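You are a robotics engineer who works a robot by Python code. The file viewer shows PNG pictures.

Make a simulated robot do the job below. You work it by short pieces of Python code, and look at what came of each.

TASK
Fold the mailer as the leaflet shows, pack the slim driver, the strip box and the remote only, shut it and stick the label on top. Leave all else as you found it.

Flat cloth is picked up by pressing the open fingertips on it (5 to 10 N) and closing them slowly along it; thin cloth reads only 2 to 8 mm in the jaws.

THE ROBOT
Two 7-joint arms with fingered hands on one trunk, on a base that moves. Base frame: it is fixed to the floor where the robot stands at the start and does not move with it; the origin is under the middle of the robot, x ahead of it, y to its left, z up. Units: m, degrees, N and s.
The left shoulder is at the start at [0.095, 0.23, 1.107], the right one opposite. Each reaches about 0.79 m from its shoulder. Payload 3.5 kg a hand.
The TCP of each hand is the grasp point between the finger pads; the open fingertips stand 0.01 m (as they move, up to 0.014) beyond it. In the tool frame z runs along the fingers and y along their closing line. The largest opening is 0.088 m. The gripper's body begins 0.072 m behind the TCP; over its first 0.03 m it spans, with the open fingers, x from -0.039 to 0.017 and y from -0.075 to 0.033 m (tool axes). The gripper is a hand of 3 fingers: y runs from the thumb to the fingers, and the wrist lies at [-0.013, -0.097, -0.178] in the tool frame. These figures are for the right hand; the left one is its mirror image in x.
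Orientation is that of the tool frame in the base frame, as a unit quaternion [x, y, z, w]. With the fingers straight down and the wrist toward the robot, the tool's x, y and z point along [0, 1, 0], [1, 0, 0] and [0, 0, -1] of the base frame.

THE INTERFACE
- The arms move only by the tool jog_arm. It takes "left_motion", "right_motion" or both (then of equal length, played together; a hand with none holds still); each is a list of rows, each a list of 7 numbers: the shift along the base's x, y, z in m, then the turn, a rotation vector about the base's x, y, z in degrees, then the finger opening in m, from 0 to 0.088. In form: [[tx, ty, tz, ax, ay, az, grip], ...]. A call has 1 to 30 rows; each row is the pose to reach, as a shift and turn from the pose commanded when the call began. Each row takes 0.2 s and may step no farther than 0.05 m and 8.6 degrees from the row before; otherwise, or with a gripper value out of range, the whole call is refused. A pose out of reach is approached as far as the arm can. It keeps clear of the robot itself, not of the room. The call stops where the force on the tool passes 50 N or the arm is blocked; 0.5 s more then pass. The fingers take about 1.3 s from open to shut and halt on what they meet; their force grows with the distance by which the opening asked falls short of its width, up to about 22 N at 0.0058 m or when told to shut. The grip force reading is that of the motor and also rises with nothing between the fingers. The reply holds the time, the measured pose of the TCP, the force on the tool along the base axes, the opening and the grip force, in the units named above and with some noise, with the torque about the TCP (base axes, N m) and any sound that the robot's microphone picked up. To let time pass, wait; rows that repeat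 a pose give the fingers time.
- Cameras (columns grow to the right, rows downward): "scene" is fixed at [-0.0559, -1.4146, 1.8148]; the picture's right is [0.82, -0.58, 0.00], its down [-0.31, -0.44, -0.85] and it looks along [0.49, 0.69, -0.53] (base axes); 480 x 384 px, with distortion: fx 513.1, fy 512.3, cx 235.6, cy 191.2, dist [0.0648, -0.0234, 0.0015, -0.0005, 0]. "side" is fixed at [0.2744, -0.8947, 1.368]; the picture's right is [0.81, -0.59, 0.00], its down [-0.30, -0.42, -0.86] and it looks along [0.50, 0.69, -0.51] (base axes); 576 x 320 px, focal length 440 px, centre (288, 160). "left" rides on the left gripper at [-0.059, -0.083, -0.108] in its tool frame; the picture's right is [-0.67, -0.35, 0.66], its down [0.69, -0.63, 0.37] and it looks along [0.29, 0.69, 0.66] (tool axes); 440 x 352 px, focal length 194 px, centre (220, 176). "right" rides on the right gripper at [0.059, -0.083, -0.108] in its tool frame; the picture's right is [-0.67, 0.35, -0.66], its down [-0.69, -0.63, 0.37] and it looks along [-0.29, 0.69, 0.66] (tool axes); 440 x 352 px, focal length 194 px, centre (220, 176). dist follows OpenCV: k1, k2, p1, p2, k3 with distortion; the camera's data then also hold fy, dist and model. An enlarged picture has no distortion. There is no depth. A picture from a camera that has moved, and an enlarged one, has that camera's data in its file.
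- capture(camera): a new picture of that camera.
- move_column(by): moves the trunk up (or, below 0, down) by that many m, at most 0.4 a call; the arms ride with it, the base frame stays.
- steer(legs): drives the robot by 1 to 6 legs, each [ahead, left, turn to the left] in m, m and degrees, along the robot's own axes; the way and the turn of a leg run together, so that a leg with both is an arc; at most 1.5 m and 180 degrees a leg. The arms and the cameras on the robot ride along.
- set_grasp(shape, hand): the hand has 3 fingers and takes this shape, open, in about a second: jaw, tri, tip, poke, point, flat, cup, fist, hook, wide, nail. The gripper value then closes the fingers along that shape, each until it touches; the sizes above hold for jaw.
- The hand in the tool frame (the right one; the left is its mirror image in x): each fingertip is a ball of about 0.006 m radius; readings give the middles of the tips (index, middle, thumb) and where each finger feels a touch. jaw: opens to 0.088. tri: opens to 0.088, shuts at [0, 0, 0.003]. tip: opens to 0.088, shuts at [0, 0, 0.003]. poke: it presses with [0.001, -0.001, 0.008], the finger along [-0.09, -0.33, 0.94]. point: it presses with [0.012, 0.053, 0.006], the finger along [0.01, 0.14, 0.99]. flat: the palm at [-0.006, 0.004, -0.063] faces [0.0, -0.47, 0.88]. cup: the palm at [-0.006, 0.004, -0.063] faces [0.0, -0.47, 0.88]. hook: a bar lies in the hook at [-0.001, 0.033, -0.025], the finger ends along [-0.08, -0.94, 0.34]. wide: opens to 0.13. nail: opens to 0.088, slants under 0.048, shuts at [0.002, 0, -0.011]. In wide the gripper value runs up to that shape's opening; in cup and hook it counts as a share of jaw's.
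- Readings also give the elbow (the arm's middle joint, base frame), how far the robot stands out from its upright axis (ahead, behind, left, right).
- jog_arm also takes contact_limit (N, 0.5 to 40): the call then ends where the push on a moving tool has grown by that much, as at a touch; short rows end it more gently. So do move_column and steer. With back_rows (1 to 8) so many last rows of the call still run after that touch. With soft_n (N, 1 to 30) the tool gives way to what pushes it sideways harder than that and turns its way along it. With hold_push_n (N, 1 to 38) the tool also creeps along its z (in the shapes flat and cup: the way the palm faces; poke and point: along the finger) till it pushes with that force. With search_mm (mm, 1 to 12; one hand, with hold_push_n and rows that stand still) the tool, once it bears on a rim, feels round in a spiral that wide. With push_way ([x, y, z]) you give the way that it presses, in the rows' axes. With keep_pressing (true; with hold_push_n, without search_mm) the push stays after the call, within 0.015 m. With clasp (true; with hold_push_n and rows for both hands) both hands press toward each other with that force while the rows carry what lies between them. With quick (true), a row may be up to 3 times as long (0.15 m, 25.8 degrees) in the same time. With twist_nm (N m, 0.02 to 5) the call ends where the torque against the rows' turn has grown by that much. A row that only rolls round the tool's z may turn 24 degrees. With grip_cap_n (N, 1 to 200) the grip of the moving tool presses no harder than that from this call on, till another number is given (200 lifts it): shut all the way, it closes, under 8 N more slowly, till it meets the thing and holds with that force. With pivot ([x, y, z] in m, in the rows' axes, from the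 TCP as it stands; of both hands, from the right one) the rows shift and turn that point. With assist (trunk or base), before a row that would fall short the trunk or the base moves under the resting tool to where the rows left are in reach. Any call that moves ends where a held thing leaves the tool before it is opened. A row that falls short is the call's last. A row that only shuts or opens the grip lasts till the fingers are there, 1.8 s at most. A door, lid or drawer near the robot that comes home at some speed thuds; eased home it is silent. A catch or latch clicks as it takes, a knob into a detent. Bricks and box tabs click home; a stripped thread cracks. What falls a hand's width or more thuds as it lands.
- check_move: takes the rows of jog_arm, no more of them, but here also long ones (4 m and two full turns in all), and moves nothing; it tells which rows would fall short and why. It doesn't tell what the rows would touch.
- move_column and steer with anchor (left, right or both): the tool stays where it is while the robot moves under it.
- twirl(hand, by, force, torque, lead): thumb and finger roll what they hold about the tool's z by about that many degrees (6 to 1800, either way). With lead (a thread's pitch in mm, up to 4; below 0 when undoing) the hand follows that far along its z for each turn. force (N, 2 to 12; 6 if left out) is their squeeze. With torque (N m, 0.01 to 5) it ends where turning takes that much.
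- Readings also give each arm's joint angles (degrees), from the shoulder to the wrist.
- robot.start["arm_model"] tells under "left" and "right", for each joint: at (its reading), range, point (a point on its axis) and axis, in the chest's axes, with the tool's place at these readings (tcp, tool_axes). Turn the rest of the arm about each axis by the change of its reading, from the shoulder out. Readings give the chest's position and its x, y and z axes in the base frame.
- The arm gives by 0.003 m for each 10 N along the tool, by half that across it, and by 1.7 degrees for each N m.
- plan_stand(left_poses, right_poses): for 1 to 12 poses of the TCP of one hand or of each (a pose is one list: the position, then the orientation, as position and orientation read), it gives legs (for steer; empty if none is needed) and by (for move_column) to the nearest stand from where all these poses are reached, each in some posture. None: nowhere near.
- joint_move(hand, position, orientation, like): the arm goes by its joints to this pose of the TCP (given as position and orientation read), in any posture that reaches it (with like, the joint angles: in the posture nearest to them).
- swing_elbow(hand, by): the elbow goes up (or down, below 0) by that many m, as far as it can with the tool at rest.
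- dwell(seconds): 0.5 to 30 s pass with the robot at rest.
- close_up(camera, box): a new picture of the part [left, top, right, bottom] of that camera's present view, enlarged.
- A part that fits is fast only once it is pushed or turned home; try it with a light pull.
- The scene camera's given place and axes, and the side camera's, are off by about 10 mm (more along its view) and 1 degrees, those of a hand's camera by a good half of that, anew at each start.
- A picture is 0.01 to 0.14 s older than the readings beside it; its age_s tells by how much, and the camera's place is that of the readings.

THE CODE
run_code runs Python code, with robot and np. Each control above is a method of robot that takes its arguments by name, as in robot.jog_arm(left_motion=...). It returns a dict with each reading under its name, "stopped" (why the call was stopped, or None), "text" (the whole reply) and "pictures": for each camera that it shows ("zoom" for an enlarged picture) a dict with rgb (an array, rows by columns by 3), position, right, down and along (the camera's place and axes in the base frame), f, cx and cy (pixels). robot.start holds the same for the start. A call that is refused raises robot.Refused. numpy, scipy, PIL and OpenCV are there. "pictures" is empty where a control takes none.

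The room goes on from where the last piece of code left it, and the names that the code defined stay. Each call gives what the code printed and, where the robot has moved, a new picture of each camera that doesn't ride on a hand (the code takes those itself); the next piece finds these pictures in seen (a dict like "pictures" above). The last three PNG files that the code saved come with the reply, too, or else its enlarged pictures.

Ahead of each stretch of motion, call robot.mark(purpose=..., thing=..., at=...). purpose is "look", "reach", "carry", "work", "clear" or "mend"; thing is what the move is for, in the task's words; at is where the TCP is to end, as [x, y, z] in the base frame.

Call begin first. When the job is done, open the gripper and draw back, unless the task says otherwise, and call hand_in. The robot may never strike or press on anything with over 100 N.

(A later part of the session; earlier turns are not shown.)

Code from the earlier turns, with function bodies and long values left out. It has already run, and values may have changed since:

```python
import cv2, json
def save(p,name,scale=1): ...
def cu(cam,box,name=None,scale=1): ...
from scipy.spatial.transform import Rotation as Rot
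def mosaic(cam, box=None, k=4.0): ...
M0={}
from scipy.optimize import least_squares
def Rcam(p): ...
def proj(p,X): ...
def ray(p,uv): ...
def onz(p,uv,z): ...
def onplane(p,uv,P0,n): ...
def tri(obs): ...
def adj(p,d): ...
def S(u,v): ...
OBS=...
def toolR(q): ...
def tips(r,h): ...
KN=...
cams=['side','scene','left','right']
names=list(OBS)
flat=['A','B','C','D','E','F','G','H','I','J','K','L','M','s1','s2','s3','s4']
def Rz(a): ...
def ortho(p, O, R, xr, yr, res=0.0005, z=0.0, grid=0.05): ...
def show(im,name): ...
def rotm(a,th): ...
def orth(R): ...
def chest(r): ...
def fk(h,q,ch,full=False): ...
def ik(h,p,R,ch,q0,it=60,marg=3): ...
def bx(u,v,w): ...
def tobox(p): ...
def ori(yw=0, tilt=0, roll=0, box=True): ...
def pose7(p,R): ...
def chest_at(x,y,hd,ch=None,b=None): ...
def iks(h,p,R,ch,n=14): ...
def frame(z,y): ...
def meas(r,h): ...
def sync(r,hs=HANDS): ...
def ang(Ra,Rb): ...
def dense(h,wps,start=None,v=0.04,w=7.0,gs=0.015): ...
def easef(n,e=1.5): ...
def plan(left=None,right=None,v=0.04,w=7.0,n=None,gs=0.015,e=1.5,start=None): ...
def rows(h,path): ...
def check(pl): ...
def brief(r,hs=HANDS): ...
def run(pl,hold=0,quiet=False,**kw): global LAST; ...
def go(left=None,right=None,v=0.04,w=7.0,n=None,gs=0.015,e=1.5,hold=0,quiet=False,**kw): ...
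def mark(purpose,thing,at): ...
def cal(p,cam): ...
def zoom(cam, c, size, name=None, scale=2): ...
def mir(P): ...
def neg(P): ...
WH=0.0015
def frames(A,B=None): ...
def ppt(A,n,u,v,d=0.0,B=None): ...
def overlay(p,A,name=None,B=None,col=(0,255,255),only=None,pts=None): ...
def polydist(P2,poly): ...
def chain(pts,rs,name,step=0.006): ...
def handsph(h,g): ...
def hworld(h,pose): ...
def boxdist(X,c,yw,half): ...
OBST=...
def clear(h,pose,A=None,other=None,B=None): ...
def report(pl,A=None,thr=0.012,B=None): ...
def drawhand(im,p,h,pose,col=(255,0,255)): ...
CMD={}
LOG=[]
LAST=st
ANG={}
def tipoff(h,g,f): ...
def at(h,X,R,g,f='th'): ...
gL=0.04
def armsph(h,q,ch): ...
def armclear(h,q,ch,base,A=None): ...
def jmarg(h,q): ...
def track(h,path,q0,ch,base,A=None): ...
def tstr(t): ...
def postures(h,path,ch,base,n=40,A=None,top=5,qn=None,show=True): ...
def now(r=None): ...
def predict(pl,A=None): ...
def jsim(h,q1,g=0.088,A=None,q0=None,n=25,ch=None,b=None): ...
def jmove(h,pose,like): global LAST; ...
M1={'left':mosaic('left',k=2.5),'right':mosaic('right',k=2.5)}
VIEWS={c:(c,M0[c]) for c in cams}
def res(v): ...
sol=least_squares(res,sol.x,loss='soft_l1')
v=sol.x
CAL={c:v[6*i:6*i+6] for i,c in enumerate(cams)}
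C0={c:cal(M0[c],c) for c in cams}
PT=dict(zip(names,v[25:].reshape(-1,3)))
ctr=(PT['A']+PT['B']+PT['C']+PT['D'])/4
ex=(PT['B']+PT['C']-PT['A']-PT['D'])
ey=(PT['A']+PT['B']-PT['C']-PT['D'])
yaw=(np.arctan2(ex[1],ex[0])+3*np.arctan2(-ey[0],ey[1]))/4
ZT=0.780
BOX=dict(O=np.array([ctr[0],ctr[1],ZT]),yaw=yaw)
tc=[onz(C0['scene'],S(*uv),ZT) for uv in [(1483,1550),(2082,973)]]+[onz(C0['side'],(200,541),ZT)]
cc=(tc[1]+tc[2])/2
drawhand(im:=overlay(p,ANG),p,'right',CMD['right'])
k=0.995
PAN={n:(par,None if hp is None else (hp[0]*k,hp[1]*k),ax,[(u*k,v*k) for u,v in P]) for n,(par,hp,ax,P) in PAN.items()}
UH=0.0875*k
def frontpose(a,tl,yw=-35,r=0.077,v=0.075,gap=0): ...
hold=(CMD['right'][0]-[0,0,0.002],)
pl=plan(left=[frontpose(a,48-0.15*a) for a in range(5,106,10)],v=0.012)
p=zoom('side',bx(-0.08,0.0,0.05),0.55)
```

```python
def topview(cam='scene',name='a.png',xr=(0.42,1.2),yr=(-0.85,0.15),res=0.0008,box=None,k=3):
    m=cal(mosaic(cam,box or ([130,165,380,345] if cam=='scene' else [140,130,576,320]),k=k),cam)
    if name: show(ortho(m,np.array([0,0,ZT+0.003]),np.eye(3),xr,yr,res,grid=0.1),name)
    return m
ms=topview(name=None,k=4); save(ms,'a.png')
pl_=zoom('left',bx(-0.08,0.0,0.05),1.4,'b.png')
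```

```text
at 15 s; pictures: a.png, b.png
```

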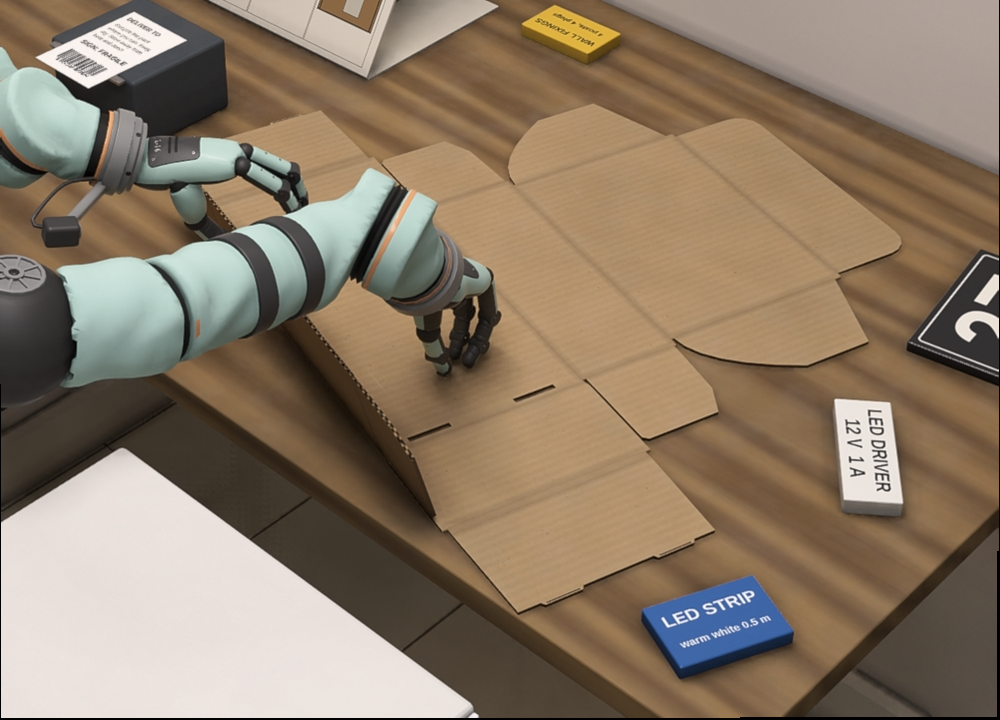

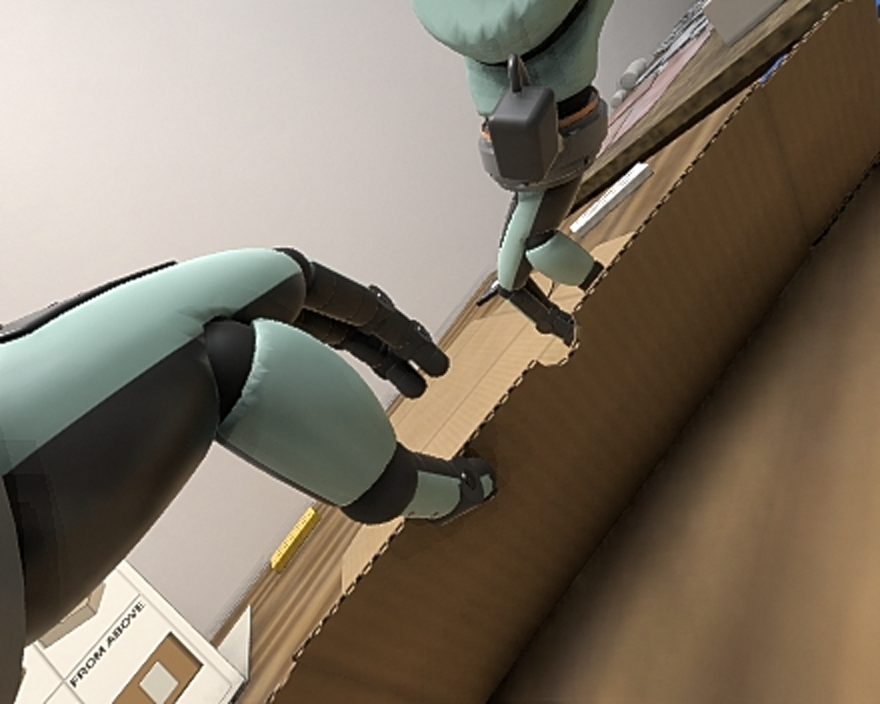

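```python
K=0.995
def fit(obs,free,A0=None,pose=True,commit=True,tilt=False):
    # obs: (picture, panel, u, v, d, pixel) with u,v in unscaled flat coordinates; or ('pt', panel, normal offset, world point)
    global BOX
    A0=dict(A0 if A0 is not None else ANG)
    def un(x):
        A=dict(A0); A.update(zip(free,x[6:])); B=dict(O=BOX['O']+[x[0],x[1],x[5] if tilt else 0],yaw=BOX['yaw']+np.radians(x[2])) if pose else BOX
        if tilt: B['tilt']=Rot.from_euler('xy',x[3:5],degrees=True).as_matrix()
        return A,B
    def rs(x):
        A,B=un(x); T=frames(A,B); r=[]
        for o in obs:
            R,t=T[o[1]]
            if isinstance(o[0],str): r+=[(((o[3]-t)@R)[2]-WH-o[2])*1000,0]; continue
            X=R@[o[2]*K,o[3]*K,WH+o[4]]+t; p=o[0]; r+=list((proj(p,X)[0]-o[5])*((X-p['position'])@p['along'])/p['f']*1000)
        return np.r_[r,x[:2]*2,x[2:5]*0.01,x[5]*10,(x[6:]-[A0.get(n,0) for n in free])*0.005]
    s=least_squares(rs,np.r_[np.zeros(6),[A0.get(n,0) for n in free]],x_scale=np.r_[0.001,0.001,1,1,1,0.001,np.ones(len(free))],loss='soft_l1',f_scale=1.5)
    A,B=un(s.x); print('O',B['O'],'yaw %.1f'%np.degrees(B['yaw']),{n:round(A[n],1) for n in free},'tilt',s.x[3:6] if tilt else '','res mm',np.round(np.linalg.norm(s.fun[:2*len(obs)].reshape(-1,2),axis=1),1))
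    if commit: BOX=B; ANG.update(A)
    return A,B
T_=0.0015
ANG['front']=75
fit([(ms,'base',0.089,-0.132,T_,(586,380)),(ms,'lid',0.1777,0.1245,T_,(514,183)),(ms,'lid',0.1777,-0.1245,T_,(674,340)),(ms,'dR',0.311,-0.2014,T_,(867,343)),(ms,'dL',0.311,0.2014,T_,(593,104)),
(ms,'iL',0.081,0.315,T_,(321,111)),(ms,'iR',0.081,-0.315,T_,(714,531)),(ms,'iR',-0.081,-0.315,T_,(518,610)),(ms,'base',0.046,-0.127,T_,(534,392)),(ms,'base',-0.046,-0.127,T_,(430,431)),
(pl_,'front',-0.176,0.01,0,(533,362)),(pl_,'front',-0.176,-0.01,0,(577,318)),(pl_,'front',-0.176,-0.131,0,(752,88)),(pl_,'front',-0.089,-0.131,0,(812,245))],['front'])
overlay(ms,ANG,'a.png'); overlay(pl_,ANG,'b.png')
print(tobox(tips(LAST,'left')),tobox(tips(LAST,'right')))
```

```text
O [ 0.6859 -0.3295  0.78  ] yaw -6.8 {'front': np.float64(75.4)} tilt  res mm [1.1 0.9 0.5 1.3 0.8 0.4 0.8 1.2 1.  1.  1.3 2.6 0.7 3.1]
[[-0.0778  0.0318  0.1042]
 [-0.0707  0.0443  0.1046]
 [-0.1158  0.0534  0.0783]] [[ 0.0122 -0.0598  0.0101]
 [ 0.0172 -0.0723  0.0099]
 [-0.0033 -0.0715  0.0107]]
at 15 s; pictures: a.png, b.png
```

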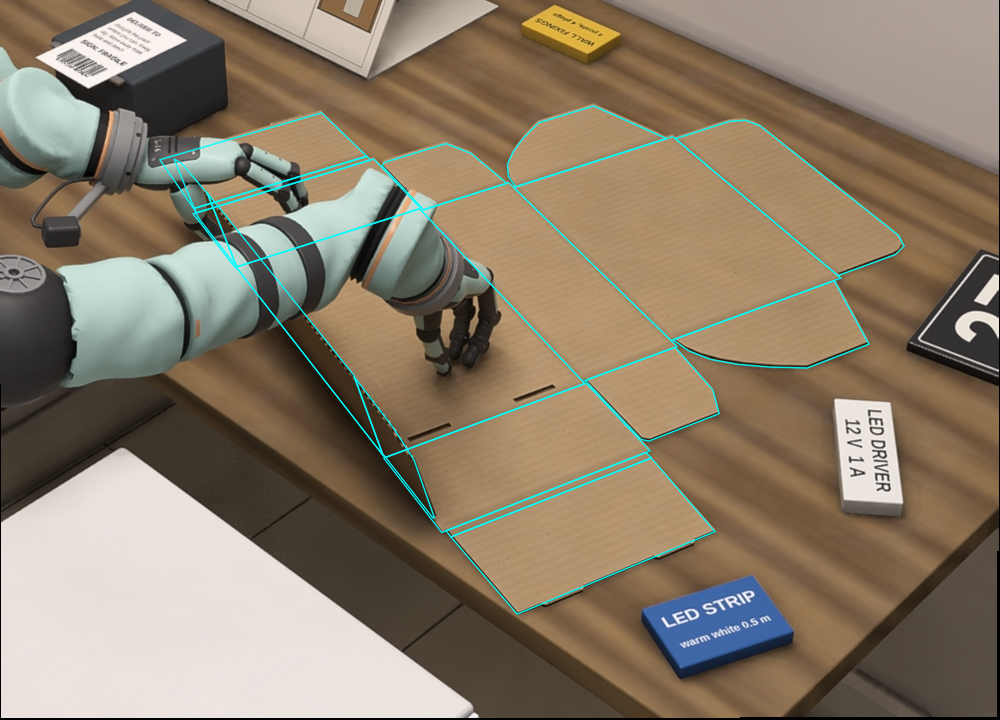

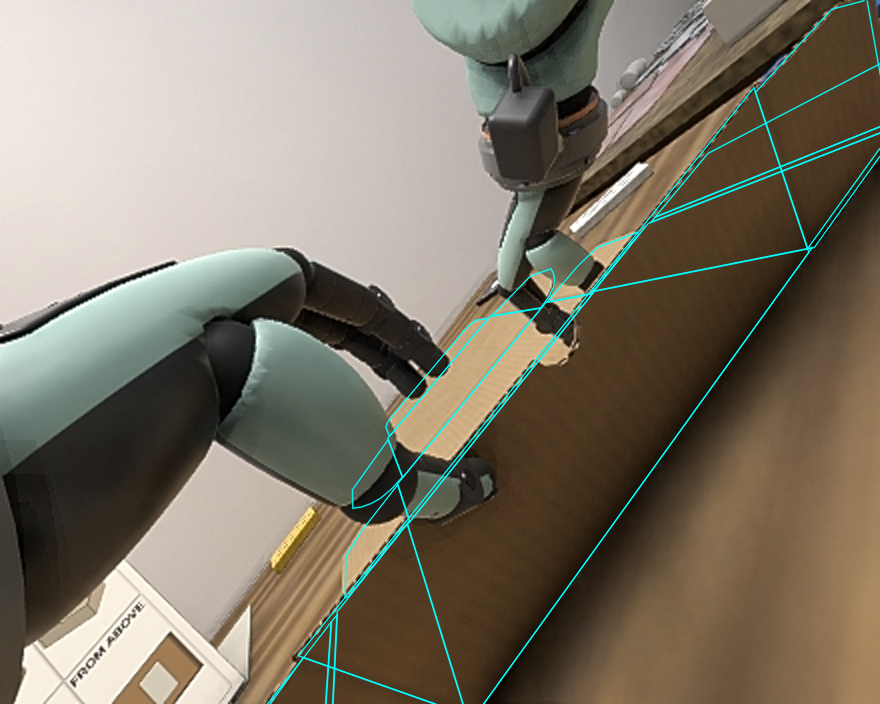

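```python
als=list(range(80,111,10))
pl=plan(left=[frontpose(a,37+(a-80)*0.1,yw=-26,v=0.058) for a in als],v=0.012)
report(pl,[{'front':a} for a in np.linspace(80,110,len(pl['left']))]); predict(pl); c=check(pl); print(c)
if c.startswith('every'):
    mark('work','mailer',CMD['right'][0])
    r=go(right=[CMD['right']],n=3,hold_push_n=16,keep_pressing=True)
    mark('work','mailer front wall',pl['left'][-1][0])
    r=run(pl,hold=3)
    pl_=zoom('left',bx(-0.08,0.0,0.05),1.4); overlay(pl_,{'front':110},'a.png')
    p=zoom('scene',bx(0.05,-0.05,0.0),0.75); overlay(p,{'front':110},'b.png')
```

```text
left 5 rows: front -4mm(th,row3)
left err 0.000 jm 16 jump 7 chest 47 q0 [98, -2, -87, 56, 21, -51, 107] qN [98, -7, -88, 38, 10, -37, 109]
every row is in reach
left fingertips at the last pose, as now bent (base frame): [[0.658, -0.29, 0.889], [0.666, -0.278, 0.889], [0.627, -0.264, 0.857]]
t=16.3 stopped=stopped in row 3 (right hand): the held thing left the tool; the commanded pose is now the measured one
 L box=[-0.096   0.0454  0.0934] err=[ 1.5 -1.3 -0.4] ang=0.3 F=[-1.8  0.4 -0.7] M=[0.0, -0.01, 0.0] w=0.0403 gf=0.1 q=[100, -2, -86, 56, 28, -54, 104]
 R box=[ 0.0083 -0.0685  0.0122] err=[ 1.2 -1.   2.2] ang=0.6 F=[-2.  -0.6  5.1] M=[0.03, -0.03, 0.0] w=0.0037 gf=0.0 q=[68, 62, -57, 57, 102, -50, 4]
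 | left_mean force: [-0.97, 1.16, -1.01] | left_touch: [-, -, [0.0022, -0.0222, 0.0023]] | right_mean force: [2.54, -0.8, 7.18] | right_touch: [[0.008, 0.0055, 0.0101], [-0.0062, 0.0047, 0.0088], [0.002, -0.0087, 0.0091]] | right joints allow a turn about the tool's z of: [100.0, -30.0] | stopped in row 3 (right hand): the held thing left the tool; the commanded pose is now the measured one
t=18.1 stopped=None
 L box=[-0.0503  0.0496  0.0952] err=[ 0.7 -0.2  0. ] ang=0.5 F=[-2.9  0.8  0.4] M=[0.06, 0.06, 0.0] w=0.0397 gf=0.1 q=[98, -7, -87, 40, 10, -38, 108]
 R box=[ 0.0073 -0.0682  0.013 ] err=[-1.3  0.3  2.3] ang=0.5 F=[0.6 0.  6.1] M=[0.0, 0.05, -0.02] w=0.0044 gf=0.0 q=[68, 62, -57, 57, 102, -50, 4]
 | left_mean force: [-2.99, 0.54, 0.59] | left_touch: [-, -, [0.0026, -0.0225, 0.0042]] | right_mean force: [1.74, -0.15, 5.86] | right_touch: [-, -, [0.0029, -0.0113, 0.0103]] | left joints allow a turn about the tool's z of: [40.0, -10.0]
at 18 s; pictures: scene, side, a.png, b.png
```

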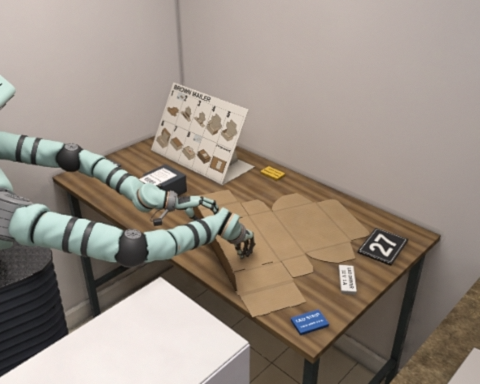

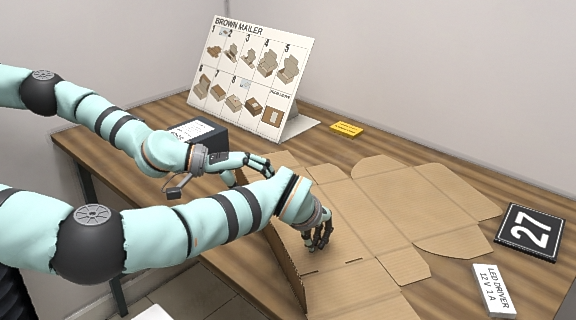

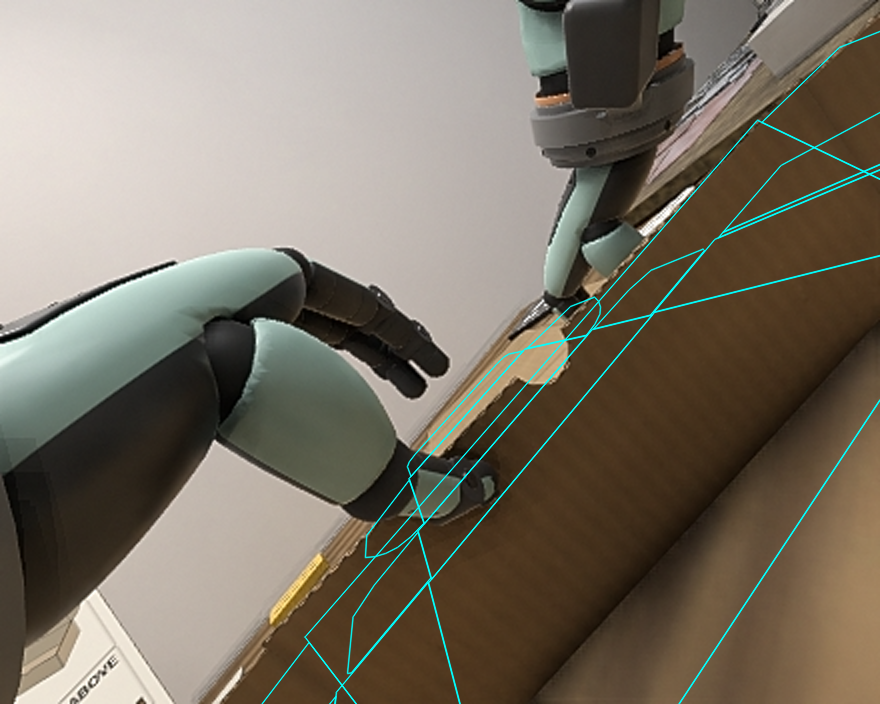

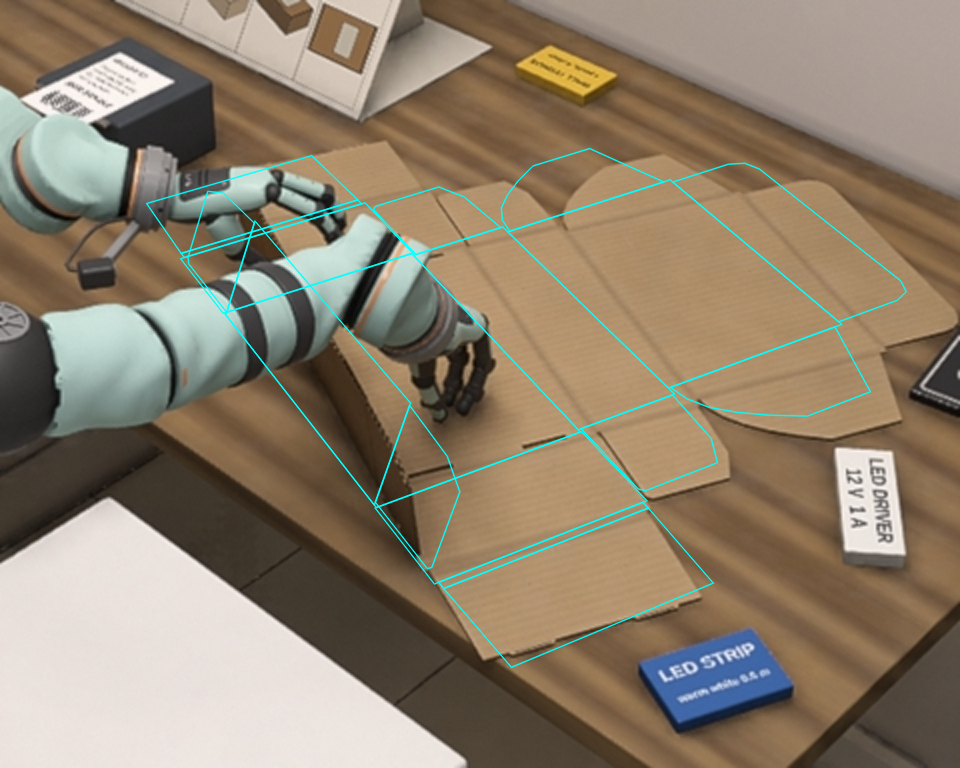

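```python
ms=topview(name=None,k=4,box=[150,170,420,345]); save(ms,'a.png')
save(pl_,'b.png')
p=zoom('side',np.array([1.02,-0.56,0.785]),0.3); im=p['rgb'].copy()
for uv in [(2043,809),(2263,878),(2224,1042),(1977,955)]:
    X=onz(C0['side'],uv,PT['n27'][2]); cv2.circle(im,tuple(proj(p,X)[0].round().astype(int).tolist()),5,(255,0,0),1)
show(im,'c.png')
```

```text
at 18 s; pictures: a.png, b.png, c.png
```

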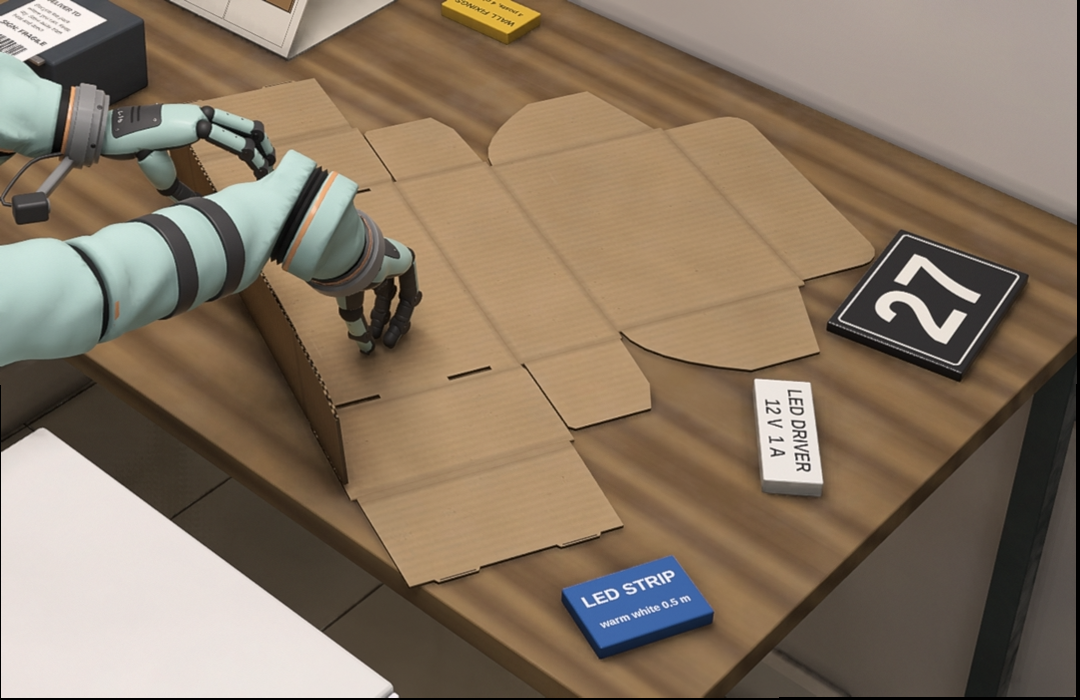

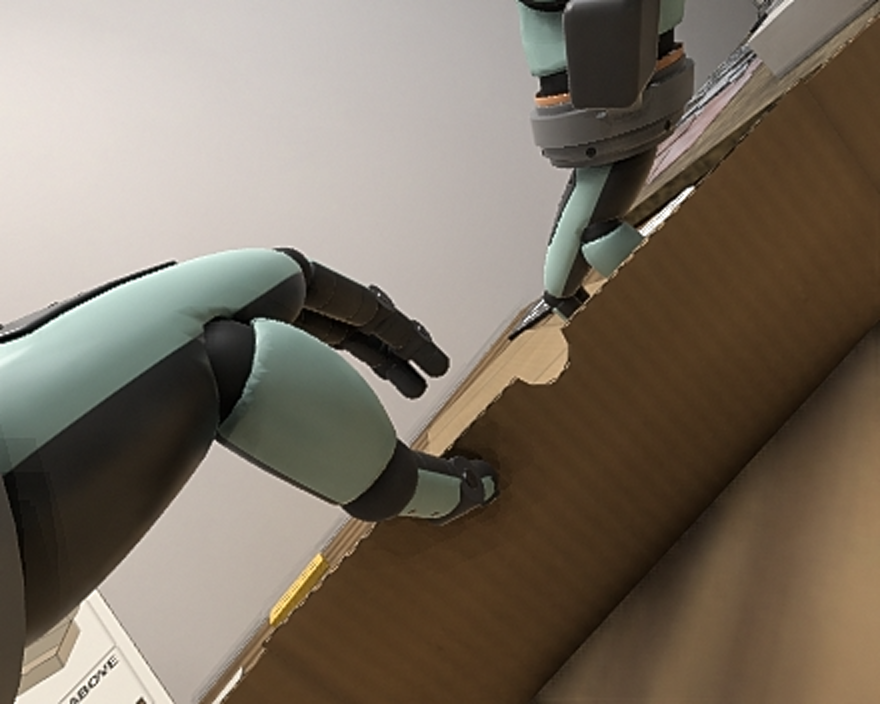

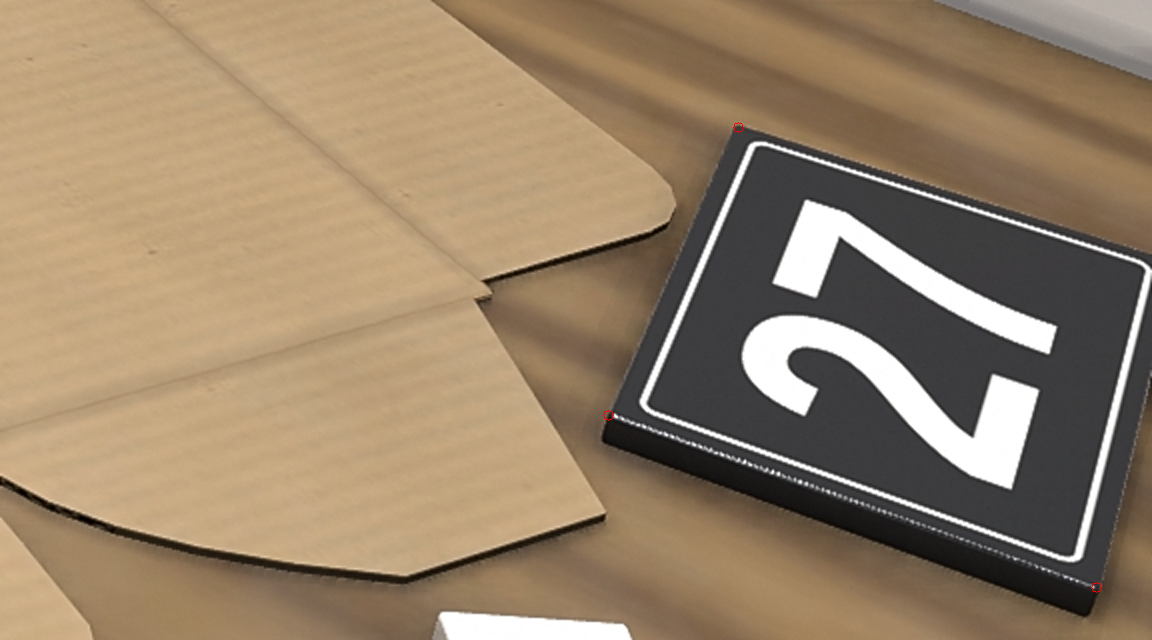

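```python
fit([(ms,'base',0.089,-0.132,T_,(523,364)),(ms,'base',0.089,0.132,T_,(394,181)),(ms,'lid',0.1777,0.1245,T_,(491,165)),(ms,'lid',0.1777,-0.1245,T_,(620,332)),(ms,'dR',0.311,-0.2014,T_,(819,352)),(ms,'dL',0.311,0.2014,T_,(587,92)),
(ms,'iL',0.081,0.315,T_,(314,79)),(ms,'iR',0.081,-0.315,T_,(623,525)),(ms,'iR',-0.081,-0.315,T_,(409,585)),(ms,'base',0.046,-0.127,T_,(470,372)),(ms,'base',-0.046,-0.127,T_,(358,401)),
(pl_,'front',-0.176,0.01,0,(517,378)),(pl_,'front',-0.176,-0.01,0,(567,322)),(pl_,'front',-0.176,-0.131,0,(797,88))],['front'])
print(tobox(tips(LAST,'left')),tobox(tips(LAST,'right')))
overlay(pl_,ANG,'a.png')
class Halt(Exception): pass
_run=run
def run(pl,hold=0,quiet=False,ok=False,**kw):
    r=_run(pl,hold,quiet,**kw)
    if r['stopped'] and not (ok or ('contact_limit' in kw and 'changed by as much' in r['stopped'])): raise Halt(r['stopped'])
    return r
def go(left=None,right=None,v=0.04,w=7.0,n=None,gs=0.015,e=1.5,hold=0,quiet=False,**kw):
    return run(plan(left,right,v,w,n,gs,e),hold,quiet,**kw)
```

```text
O [ 0.7139 -0.3328  0.78  ] yaw -14.6 {'front': np.float64(85.6)} tilt  res mm [0.4 0.5 0.4 0.6 0.6 0.1 0.2 0.4 0.5 1.  0.5 2.4 3.6 0.9]
[[-0.0664  0.0271  0.1085]
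 [-0.0606  0.0402  0.1091]
 [-0.1025  0.0438  0.0753]] [[-0.0076 -0.0625  0.0104]
 [ 0.0004 -0.0743  0.0101]
 [-0.0193 -0.0747  0.0112]]
at 18 s; pictures: a.png
```

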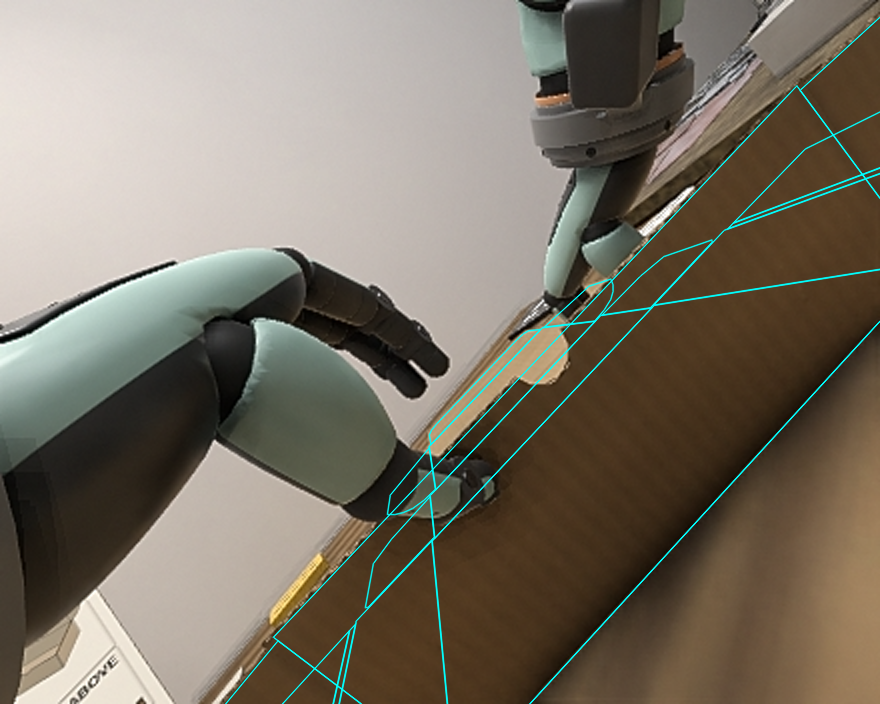

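```python
pl=plan(left=[frontpose(a,40,yw=-18,v=0.048,gap=0.002) for a in (72,60,48)],v=0.015)
mark('mend','mailer front wall',pl['left'][-1][0]); r=run(pl,hold=2)
pl_=zoom('left',bx(-0.08,0.0,0.05),1.4); overlay(pl_,{'front':60},'a.png')
p=zoom('side',bx(-0.08,-0.12,0.04),0.35); overlay(p,{'front':60},'b.png')
```

```text
t=19.3 stopped=None
 L box=[-0.126   0.0417  0.0707] err=[ 1.6 -0.9 -0.1] ang=0.4 F=[-0.3  0.5 -0.5] M=[-0.05, 0.03, 0.0] w=0.0394 gf=0.1 q=[92, -1, -86, 57, 8, -51, 113]
 R box=[-0.0111 -0.0706  0.013 ] err=[-1.1  0.1  2.3] ang=0.5 F=[0.9 0.6 5.9] M=[0.0, 0.08, 0.02] w=0.0051 gf=0.0 q=[68, 62, -57, 57, 102, -50, 4]
 | left_mean force: [-0.24, -0.05, -0.39] | right_mean force: [0.3, 0.16, 6.5] | right_touch: [-, -, [0.0036, -0.0122, 0.0098]] | left joints allow a turn about the tool's z of: [80.0, -30.0]
at 19 s; pictures: scene, side, a.png, b.png
```

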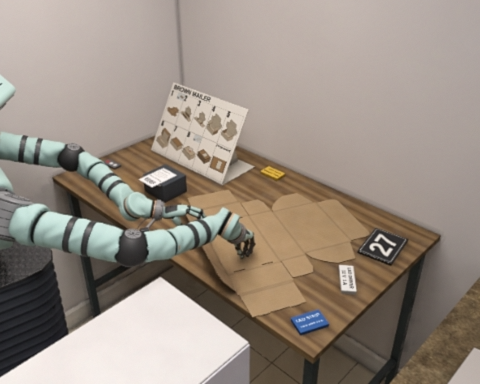

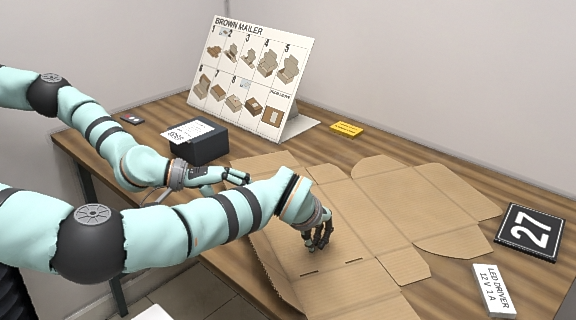

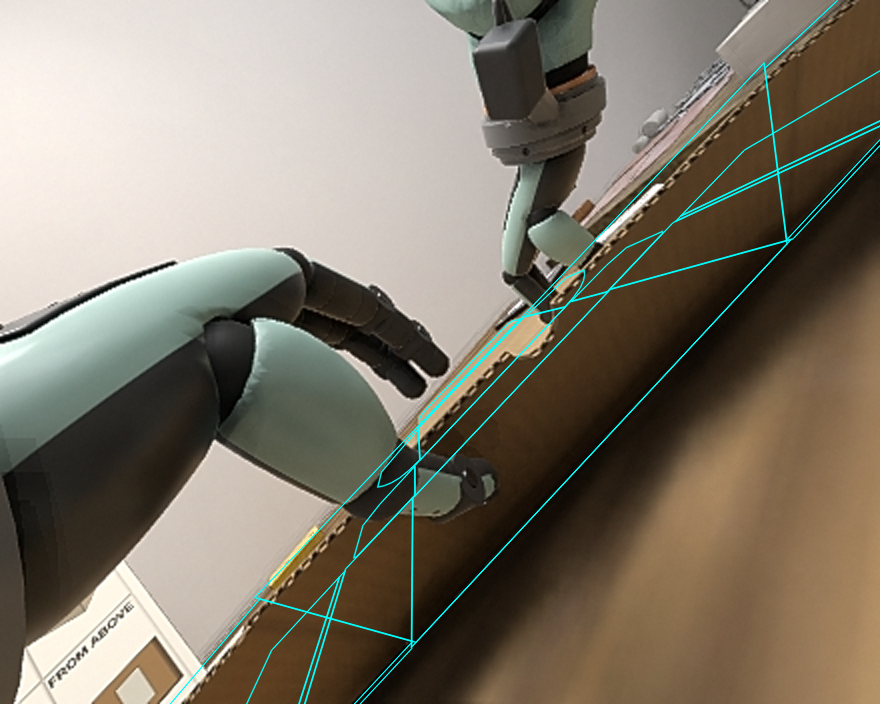

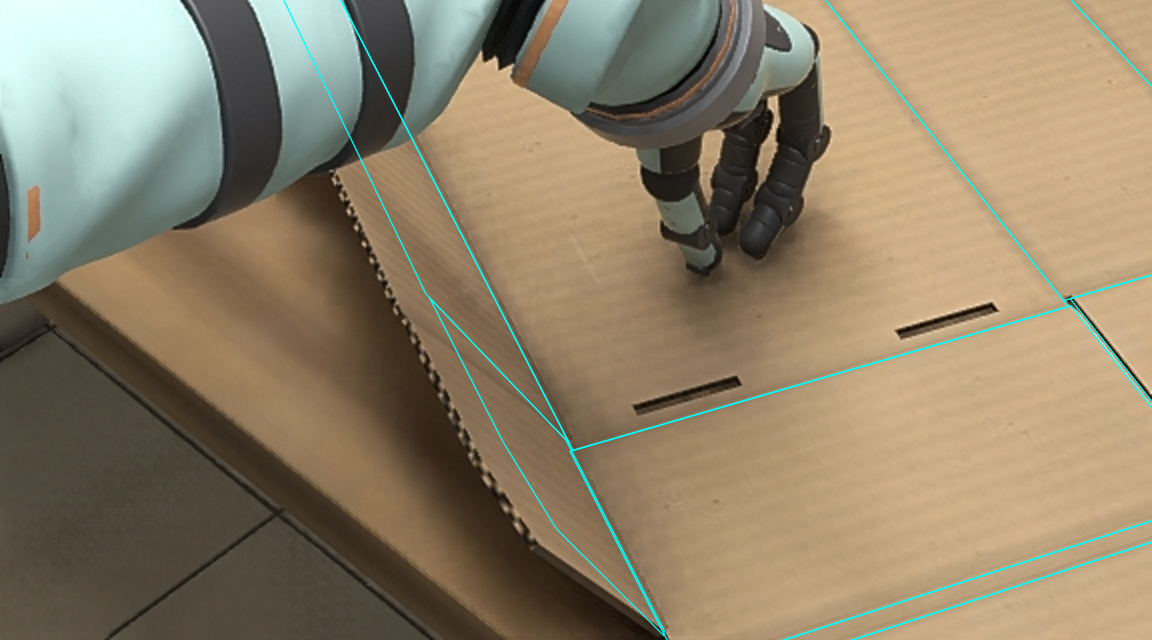

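```python
fit([(p,'eFR',-0.170,-0.188,0,(466,445)),(p,'eFR',-0.158,-0.213,0,(531,541)),(pl_,'front',-0.176,0.01,0,(508,355)),(pl_,'front',-0.176,-0.01,0,(551,313)),(p,'base',0.089,-0.132,T_,(1068,298)),(p,'base',0.046,-0.127,T_,(947,320)),(p,'base',-0.046,-0.127,T_,(687,395))],['front'],pose=False)
overlay(p,ANG,'a.png'); print(tobox(tips(LAST,'left')))
print(LOG[-1])
```

```text
O [ 0.7139 -0.3328  0.78  ] yaw -14.6 {'front': np.float64(54.3)} tilt  res mm [5.4 1.6 1.6 1.4 0.4 0.4 0.1]
[[-0.108   0.0303  0.0841]
 [-0.1022  0.0434  0.0847]
 [-0.1432  0.0469  0.0516]]
time_s: 19.3
left_position: [0.6025, -0.2607, 0.8507]
left_orientation: [0.825, 0.451, 0.161, 0.301]
left_force: [-0.3, 0.5, -0.5]
left_mean force: [-0.24, -0.05, -0.39]
left_moment: [-0.05, 0.03, 0.0]
left_width: 0.0394
left_gripper_force: 0.1
left_shape: jaw
left_fingertips: [[-0.0053, 0.0244, 0.003], [0.009, 0.0259, 0.0034], [-0.0003, -0.0261, 0.0031]]
left_joint angles: [92.2, -0.7, -86.3, 57.3, 7.7, -51.1, 113.3]
left_elbow: [0.365, 0.1182, 1.0076]
right_position: [0.6853, -0.3983, 0.793]
right_orientation: [0.614, 0.789, 0.004, 0.001]
right_force: [0.9, 0.6, 5.9]
right_mean force: [0.3, 0.16, 6.5]
right_moment: [0.0, 0.08, 0.02]
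right_width: 0.0051
right_gripper_force: 0.0
right_shape: jaw
right_fingertips: [[0.0052, 0.008, 0.0032], [-0.0091, 0.0084, 0.0029], [0.0001, -0.0087, 0.0028]]
right_touch: [-, -, [0.0036, -0.0122, 0.0098]]
right_joint angles: [68.0, 61.8, -57.3, 56.6, 102.2, -50.1, 3.8]
right_elbow: [0.3091, -0.4453, 1.0238]
left joints allow a turn about the tool's z of: [80.0, -30.0]
trunk travel left (down, up): [-0.166, 0.289]
robot x, y, heading: [0.0032, -0.0, 0.3]
stands out: [0.73, 0.231, 0.312, 0.51]
chest position: [0.0402, -0.0011, 1.0843]
chest axes: [[0.9753, 0.0004, -0.221], [0.0, 1.0, 0.0015], [0.221, -0.0014, 0.9753]]
at 19 s; pictures: a.png
```

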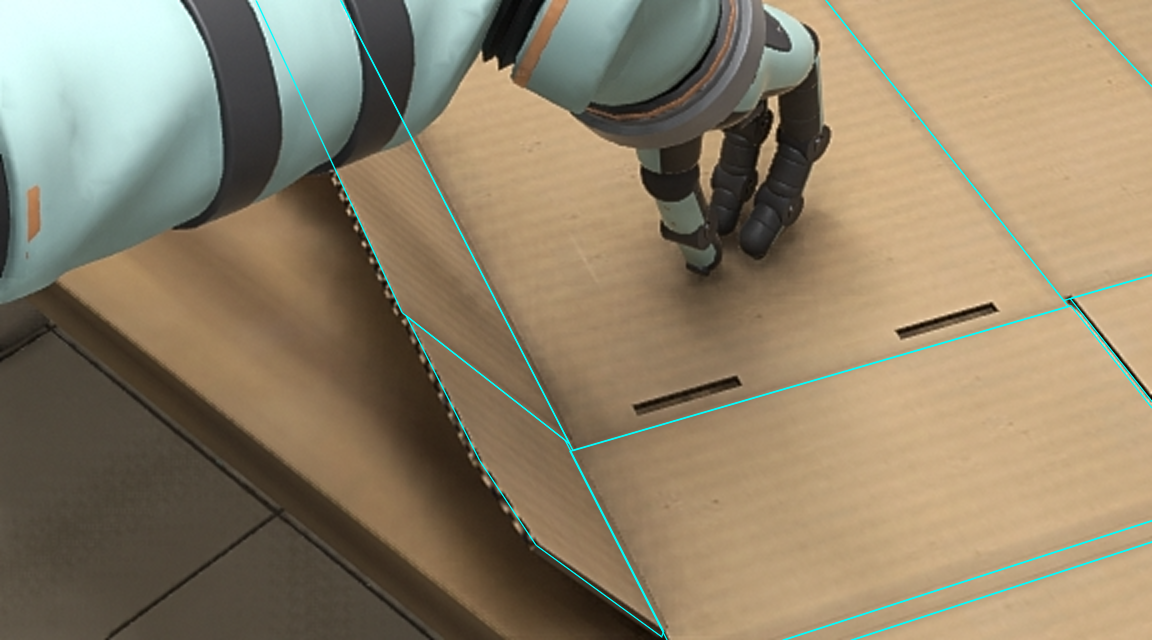

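```python
def Ry(d): return Rot.from_euler('y',d,degrees=True).as_matrix()
def Rx(d): return Rot.from_euler('x',d,degrees=True).as_matrix()
def Rzd(d): return Rz(np.radians(d))
def withbox(B,f):
    global BOX
    old=BOX; BOX=B
    try: return f()
    finally: BOX=old
def lpinch(a,g,r=0.070,v=0.045,b=25): return (ppt({'front':a},'front',-UH-r,v),ori(0,90-a)@Ry(-b),g)
B2=dict(O=np.array([0.645,-0.33,ZT]),yaw=np.radians(4.0))
Rh=withbox(B2,lambda:(bx(0.028,-0.065,0.03),ori(15),0.088))
pl=plan(left=[lpinch(54,0.024)],right=[(CMD['right'][0]+[0,0,0.018],None,0.02),Rh],v=0.02); report(pl,ANG)
end=withbox(B2,lambda:lpinch(54,0.0))
pl2=plan(left=[end],v=0.015,w=3,start={'left':list(lpinch(54,0.0))})
predict({'left':pl['left']+pl2['left']}); print(check({'left':pl['left']+pl2['left']}))
mark('mend','mailer',lpinch(54,0)[0]); r=run(pl)
r=go(left=[(None,None,0.0)],n=1,grip_cap_n=14)
```

```text
left 7 rows: front 10mm(ix,row6)
right 7 rows: base 9mm(th,row0)
left err 0.000 jm 6 jump 7 table 70 chest 30 q0 [92, -1, -86, 57, 7, -51, 114] qN [78, -17, -73, 56, 3, -83, 134]
every row is in reach
left fingertips at the last pose, as now bent (base frame): [[0.536, -0.298, 0.852], [0.54, -0.285, 0.848], [0.496, -0.297, 0.82]]
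t=21.2 stopped=None
 L box=[-0.1276  0.0457  0.0586] err=[0.7 0.5 0.5] ang=0.4 F=[ 0.1  0.4 -0.5] M=[-0.03, 0.01, 0.01] w=0.0256 gf=0.1 q=[86, 1, -80, 59, 1, -46, 127]
 R box=[-0.0211 -0.0667  0.0293] err=[-0.9  0.9 -0.7] ang=0.6 F=[-0.6  0.1 -0.3] M=[-0.01, -0.01, 0.03] w=0.0769 gf=0.1 q=[67, 65, -56, 61, 105, -53, 1]
 | left joints allow a turn about the tool's z of: [40.0, -40.0] | right joints allow a turn about the tool's z of: [110.0, -30.0]
t=22.9 stopped=None
 L box=[-0.1274  0.0456  0.0583] err=[0.9 0.4 0.2] ang=0.3 F=[-0.4  0.7 -0.2] M=[0.03, -0.04, 0.0] w=0.0009 gf=14.1 q=[86, 1, -80, 59, 1, -46, 127]
 R box=[-0.0211 -0.0664  0.029 ] err=[-0.8  1.1 -1. ] ang=0.6 F=[ 0.8 -0.1  0.5] M=[-0.02, 0.03, 0.01] w=0.0807 gf=0.0 q=[67, 65, -56, 61, 105, -53, 1]
 | left_mean force: [-0.09, 0.16, 0.35] | left_touch: [[-0.0046, 0.0, 0.0024], [0.0085, 0.0001, 0.0041], [-0.0003, -0.0026, 0.0031]] | right_mean force: [-0.2, -0.16, 0.1] | left joints allow a turn about the tool's z of: [40.0, -40.0]
at 23 s; pictures: scene, side
```

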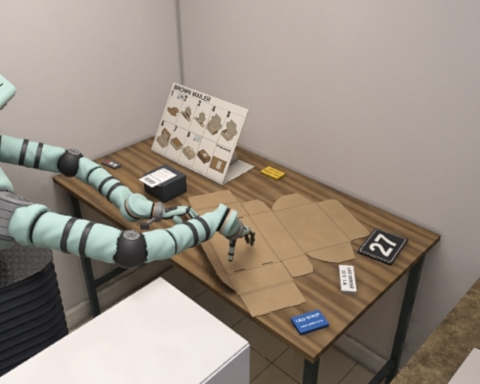

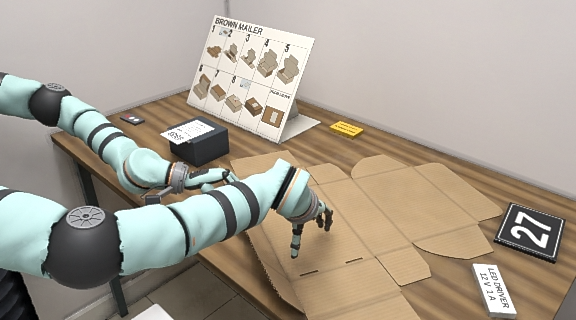

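```python
B1=dict(BOX)
wps=[withbox(dict(O=B1['O']+(B2['O']-B1['O'])*s,yaw=B1['yaw']+(B2['yaw']-B1['yaw'])*s),lambda:lpinch(54,0.0)) for s in (0.33,0.66,1)]
mark('mend','mailer',wps[-1][0]); r=go(left=wps,v=0.014,w=2.5)
BOX=dict(B2)
ms=topview(name=None,k=3,box=[130,170,370,345]); overlay(ms,ANG,'a.png')
```

```text
t=25.5 stopped=None
 L box=[-0.2019 -0.0134  0.0602] err=[ 1.1 -0.7  2.1] ang=0.2 F=[-0.6  0.5  0.2] M=[0.04, -0.02, -0.02] w=0.0002 gf=13.8 q=[87, -15, -83, 58, 17, -88, 144]
 R box=[-0.0215 -0.0668  0.029 ] err=[-1.3  0.9 -1. ] ang=0.6 F=[ 0.4 -0.4  0.2] M=[-0.03, -0.01, 0.04] w=0.0807 gf=0.1 q=[68, 65, -56, 61, 105, -53, 1]
 | left_touch: [[-0.0065, 0.0001, 0.0026], [0.0089, 0.0007, 0.0039], [0.0002, -0.0025, 0.0016]] | left joints allow a turn about the tool's z of: [140.0, 0.0]
at 26 s; pictures: scene, side, a.png
```

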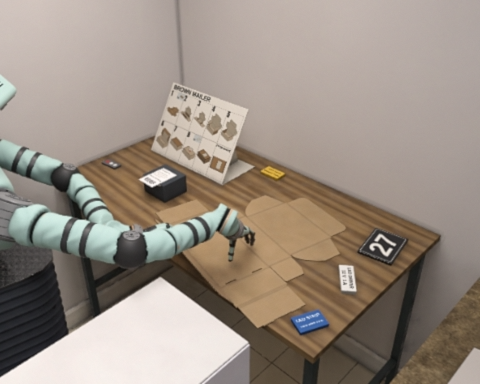

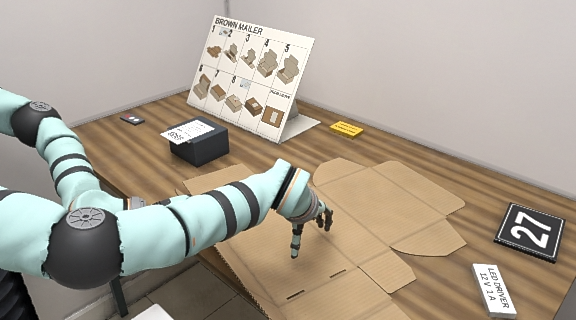

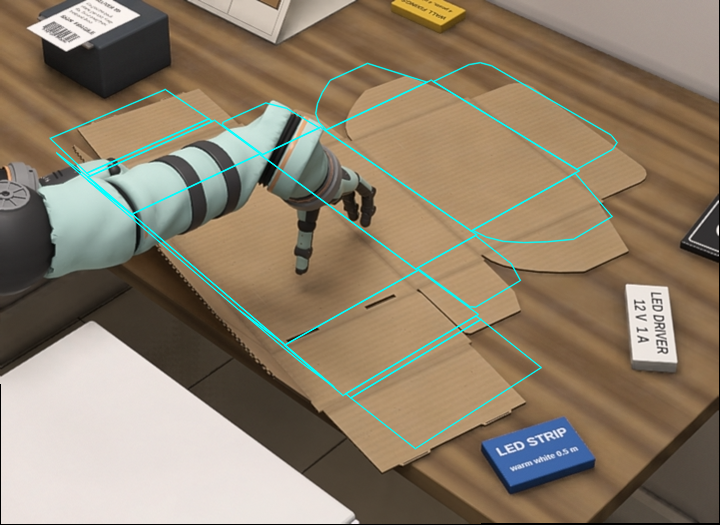

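```python
fit([(ms,'base',0.089,-0.132,T_,(418,289)),(ms,'lid',0.1777,0.1245,T_,(353,140)),(ms,'lid',0.1777,-0.1245,T_,(482,255)),(ms,'dR',0.311,-0.2014,T_,(628,251)),(ms,'dL',0.311,0.2014,T_,(407,76)),
(ms,'iL',0.081,0.315,T_,(201,89)),(ms,'iL',-0.081,0.315,T_,(77,130)),(ms,'iR',0.081,-0.315,T_,(526,403)),(ms,'iR',-0.081,-0.315,T_,(384,471)),(ms,'base',0.046,-0.127,T_,(380,301)),(ms,'base',-0.046,-0.127,T_,(303,334))],[])
print(tobox(tips(LAST,'left')),tobox(tips(LAST,'right')))
p=zoom('side',bx(-0.05,-0.12,0.02),0.45); overlay(p,ANG,'a.png')
pl_=zoom('left',bx(-0.08,0.0,0.05),1.4); overlay(pl_,ANG,'b.png')
print([tobox(x) for x in tc])
```

```text
O [ 0.6407 -0.3464  0.78  ] yaw -3.0 {} tilt  res mm [0.2 1.7 1.  0.9 0.1 1.8 1.7 1.6 2.  0.7 1.2]
[[-0.1233  0.0385  0.0625]
 [-0.1209  0.0531  0.0569]
 [-0.1315  0.0438  0.0546]] [[ 0.0814 -0.021   0.0278]
 [ 0.0868 -0.0333  0.0255]
 [-0.0087 -0.0629  0.0271]]
[array([-0.0177, -0.4626,  0.    ]), array([ 0.6522, -0.301 ,  0.    ]), array([-0.3126,  0.762 ,  0.    ])]
at 29 s; pictures: a.png, b.png
```

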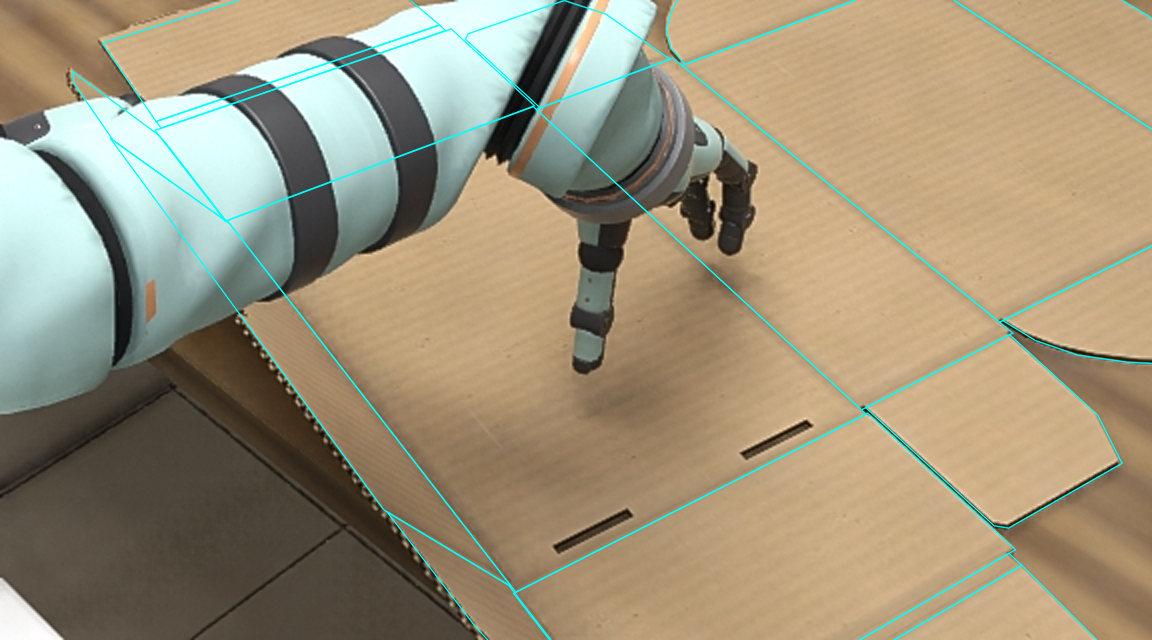

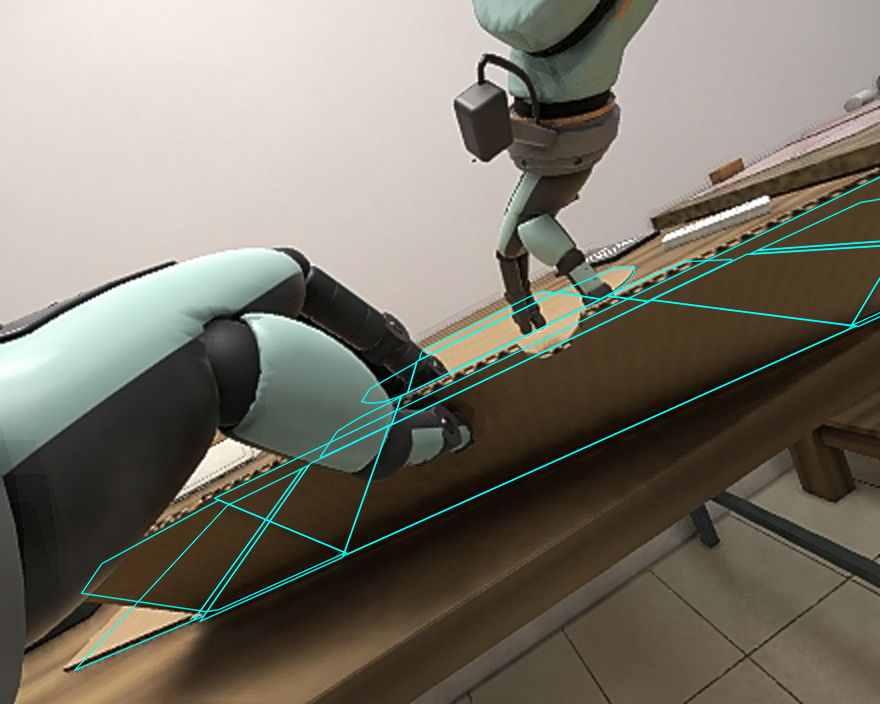

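```python
tgt=(bx(0.024,-0.06,0.016),ori(20),0.088)
mark('reach','mailer',tgt[0])
r=go(left=[frontpose(54,40,yw=-22,v=0.055,gap=0.001)],right=[tgt],v=0.015,quiet=True)
mark('work','mailer',tgt[0]-[0,0,0.005])
r=go(right=[CMD['right']],n=6,hold_push_n=18,keep_pressing=True)
print(r['right_fingertips'])
```

```text
t=32.7 stopped=None
 L box=[-0.1228  0.0497  0.0779] err=[-0.9  1.9  0.6] ang=0.3 F=[-0.6 -0.2  0. ] M=[0.02, 0.01, -0.02] w=0.0402 gf=0.1 q=[96, -9, -89, 64, 22, -79, 125]
 R box=[ 0.0228 -0.0576  0.0099] err=[-1.1  2.5 -6.1] ang=1.9 F=[-3.7 -1.1 18.9] M=[0.04, -0.51, -0.05] w=0.0792 gf=0.1 q=[63, 66, -55, 64, 103, -48, 1]
 | left_mean force: [-0.11, -0.13, -0.16] | right_mean force: [-2.28, -0.71, 12.63] | right_still pressing with: 18 | right_touch: [-, [-0.0075, 0.0522, 0.0094], [0.0009, -0.052, 0.0061]] | right joints allow a turn about the tool's z of: [120.0, -30.0]
[[0.0049, 0.0489, 0.0017], [-0.0087, 0.0495, 0.0031], [0.0001, -0.0515, 0.0009]]
at 33 s; pictures: scene, side
```

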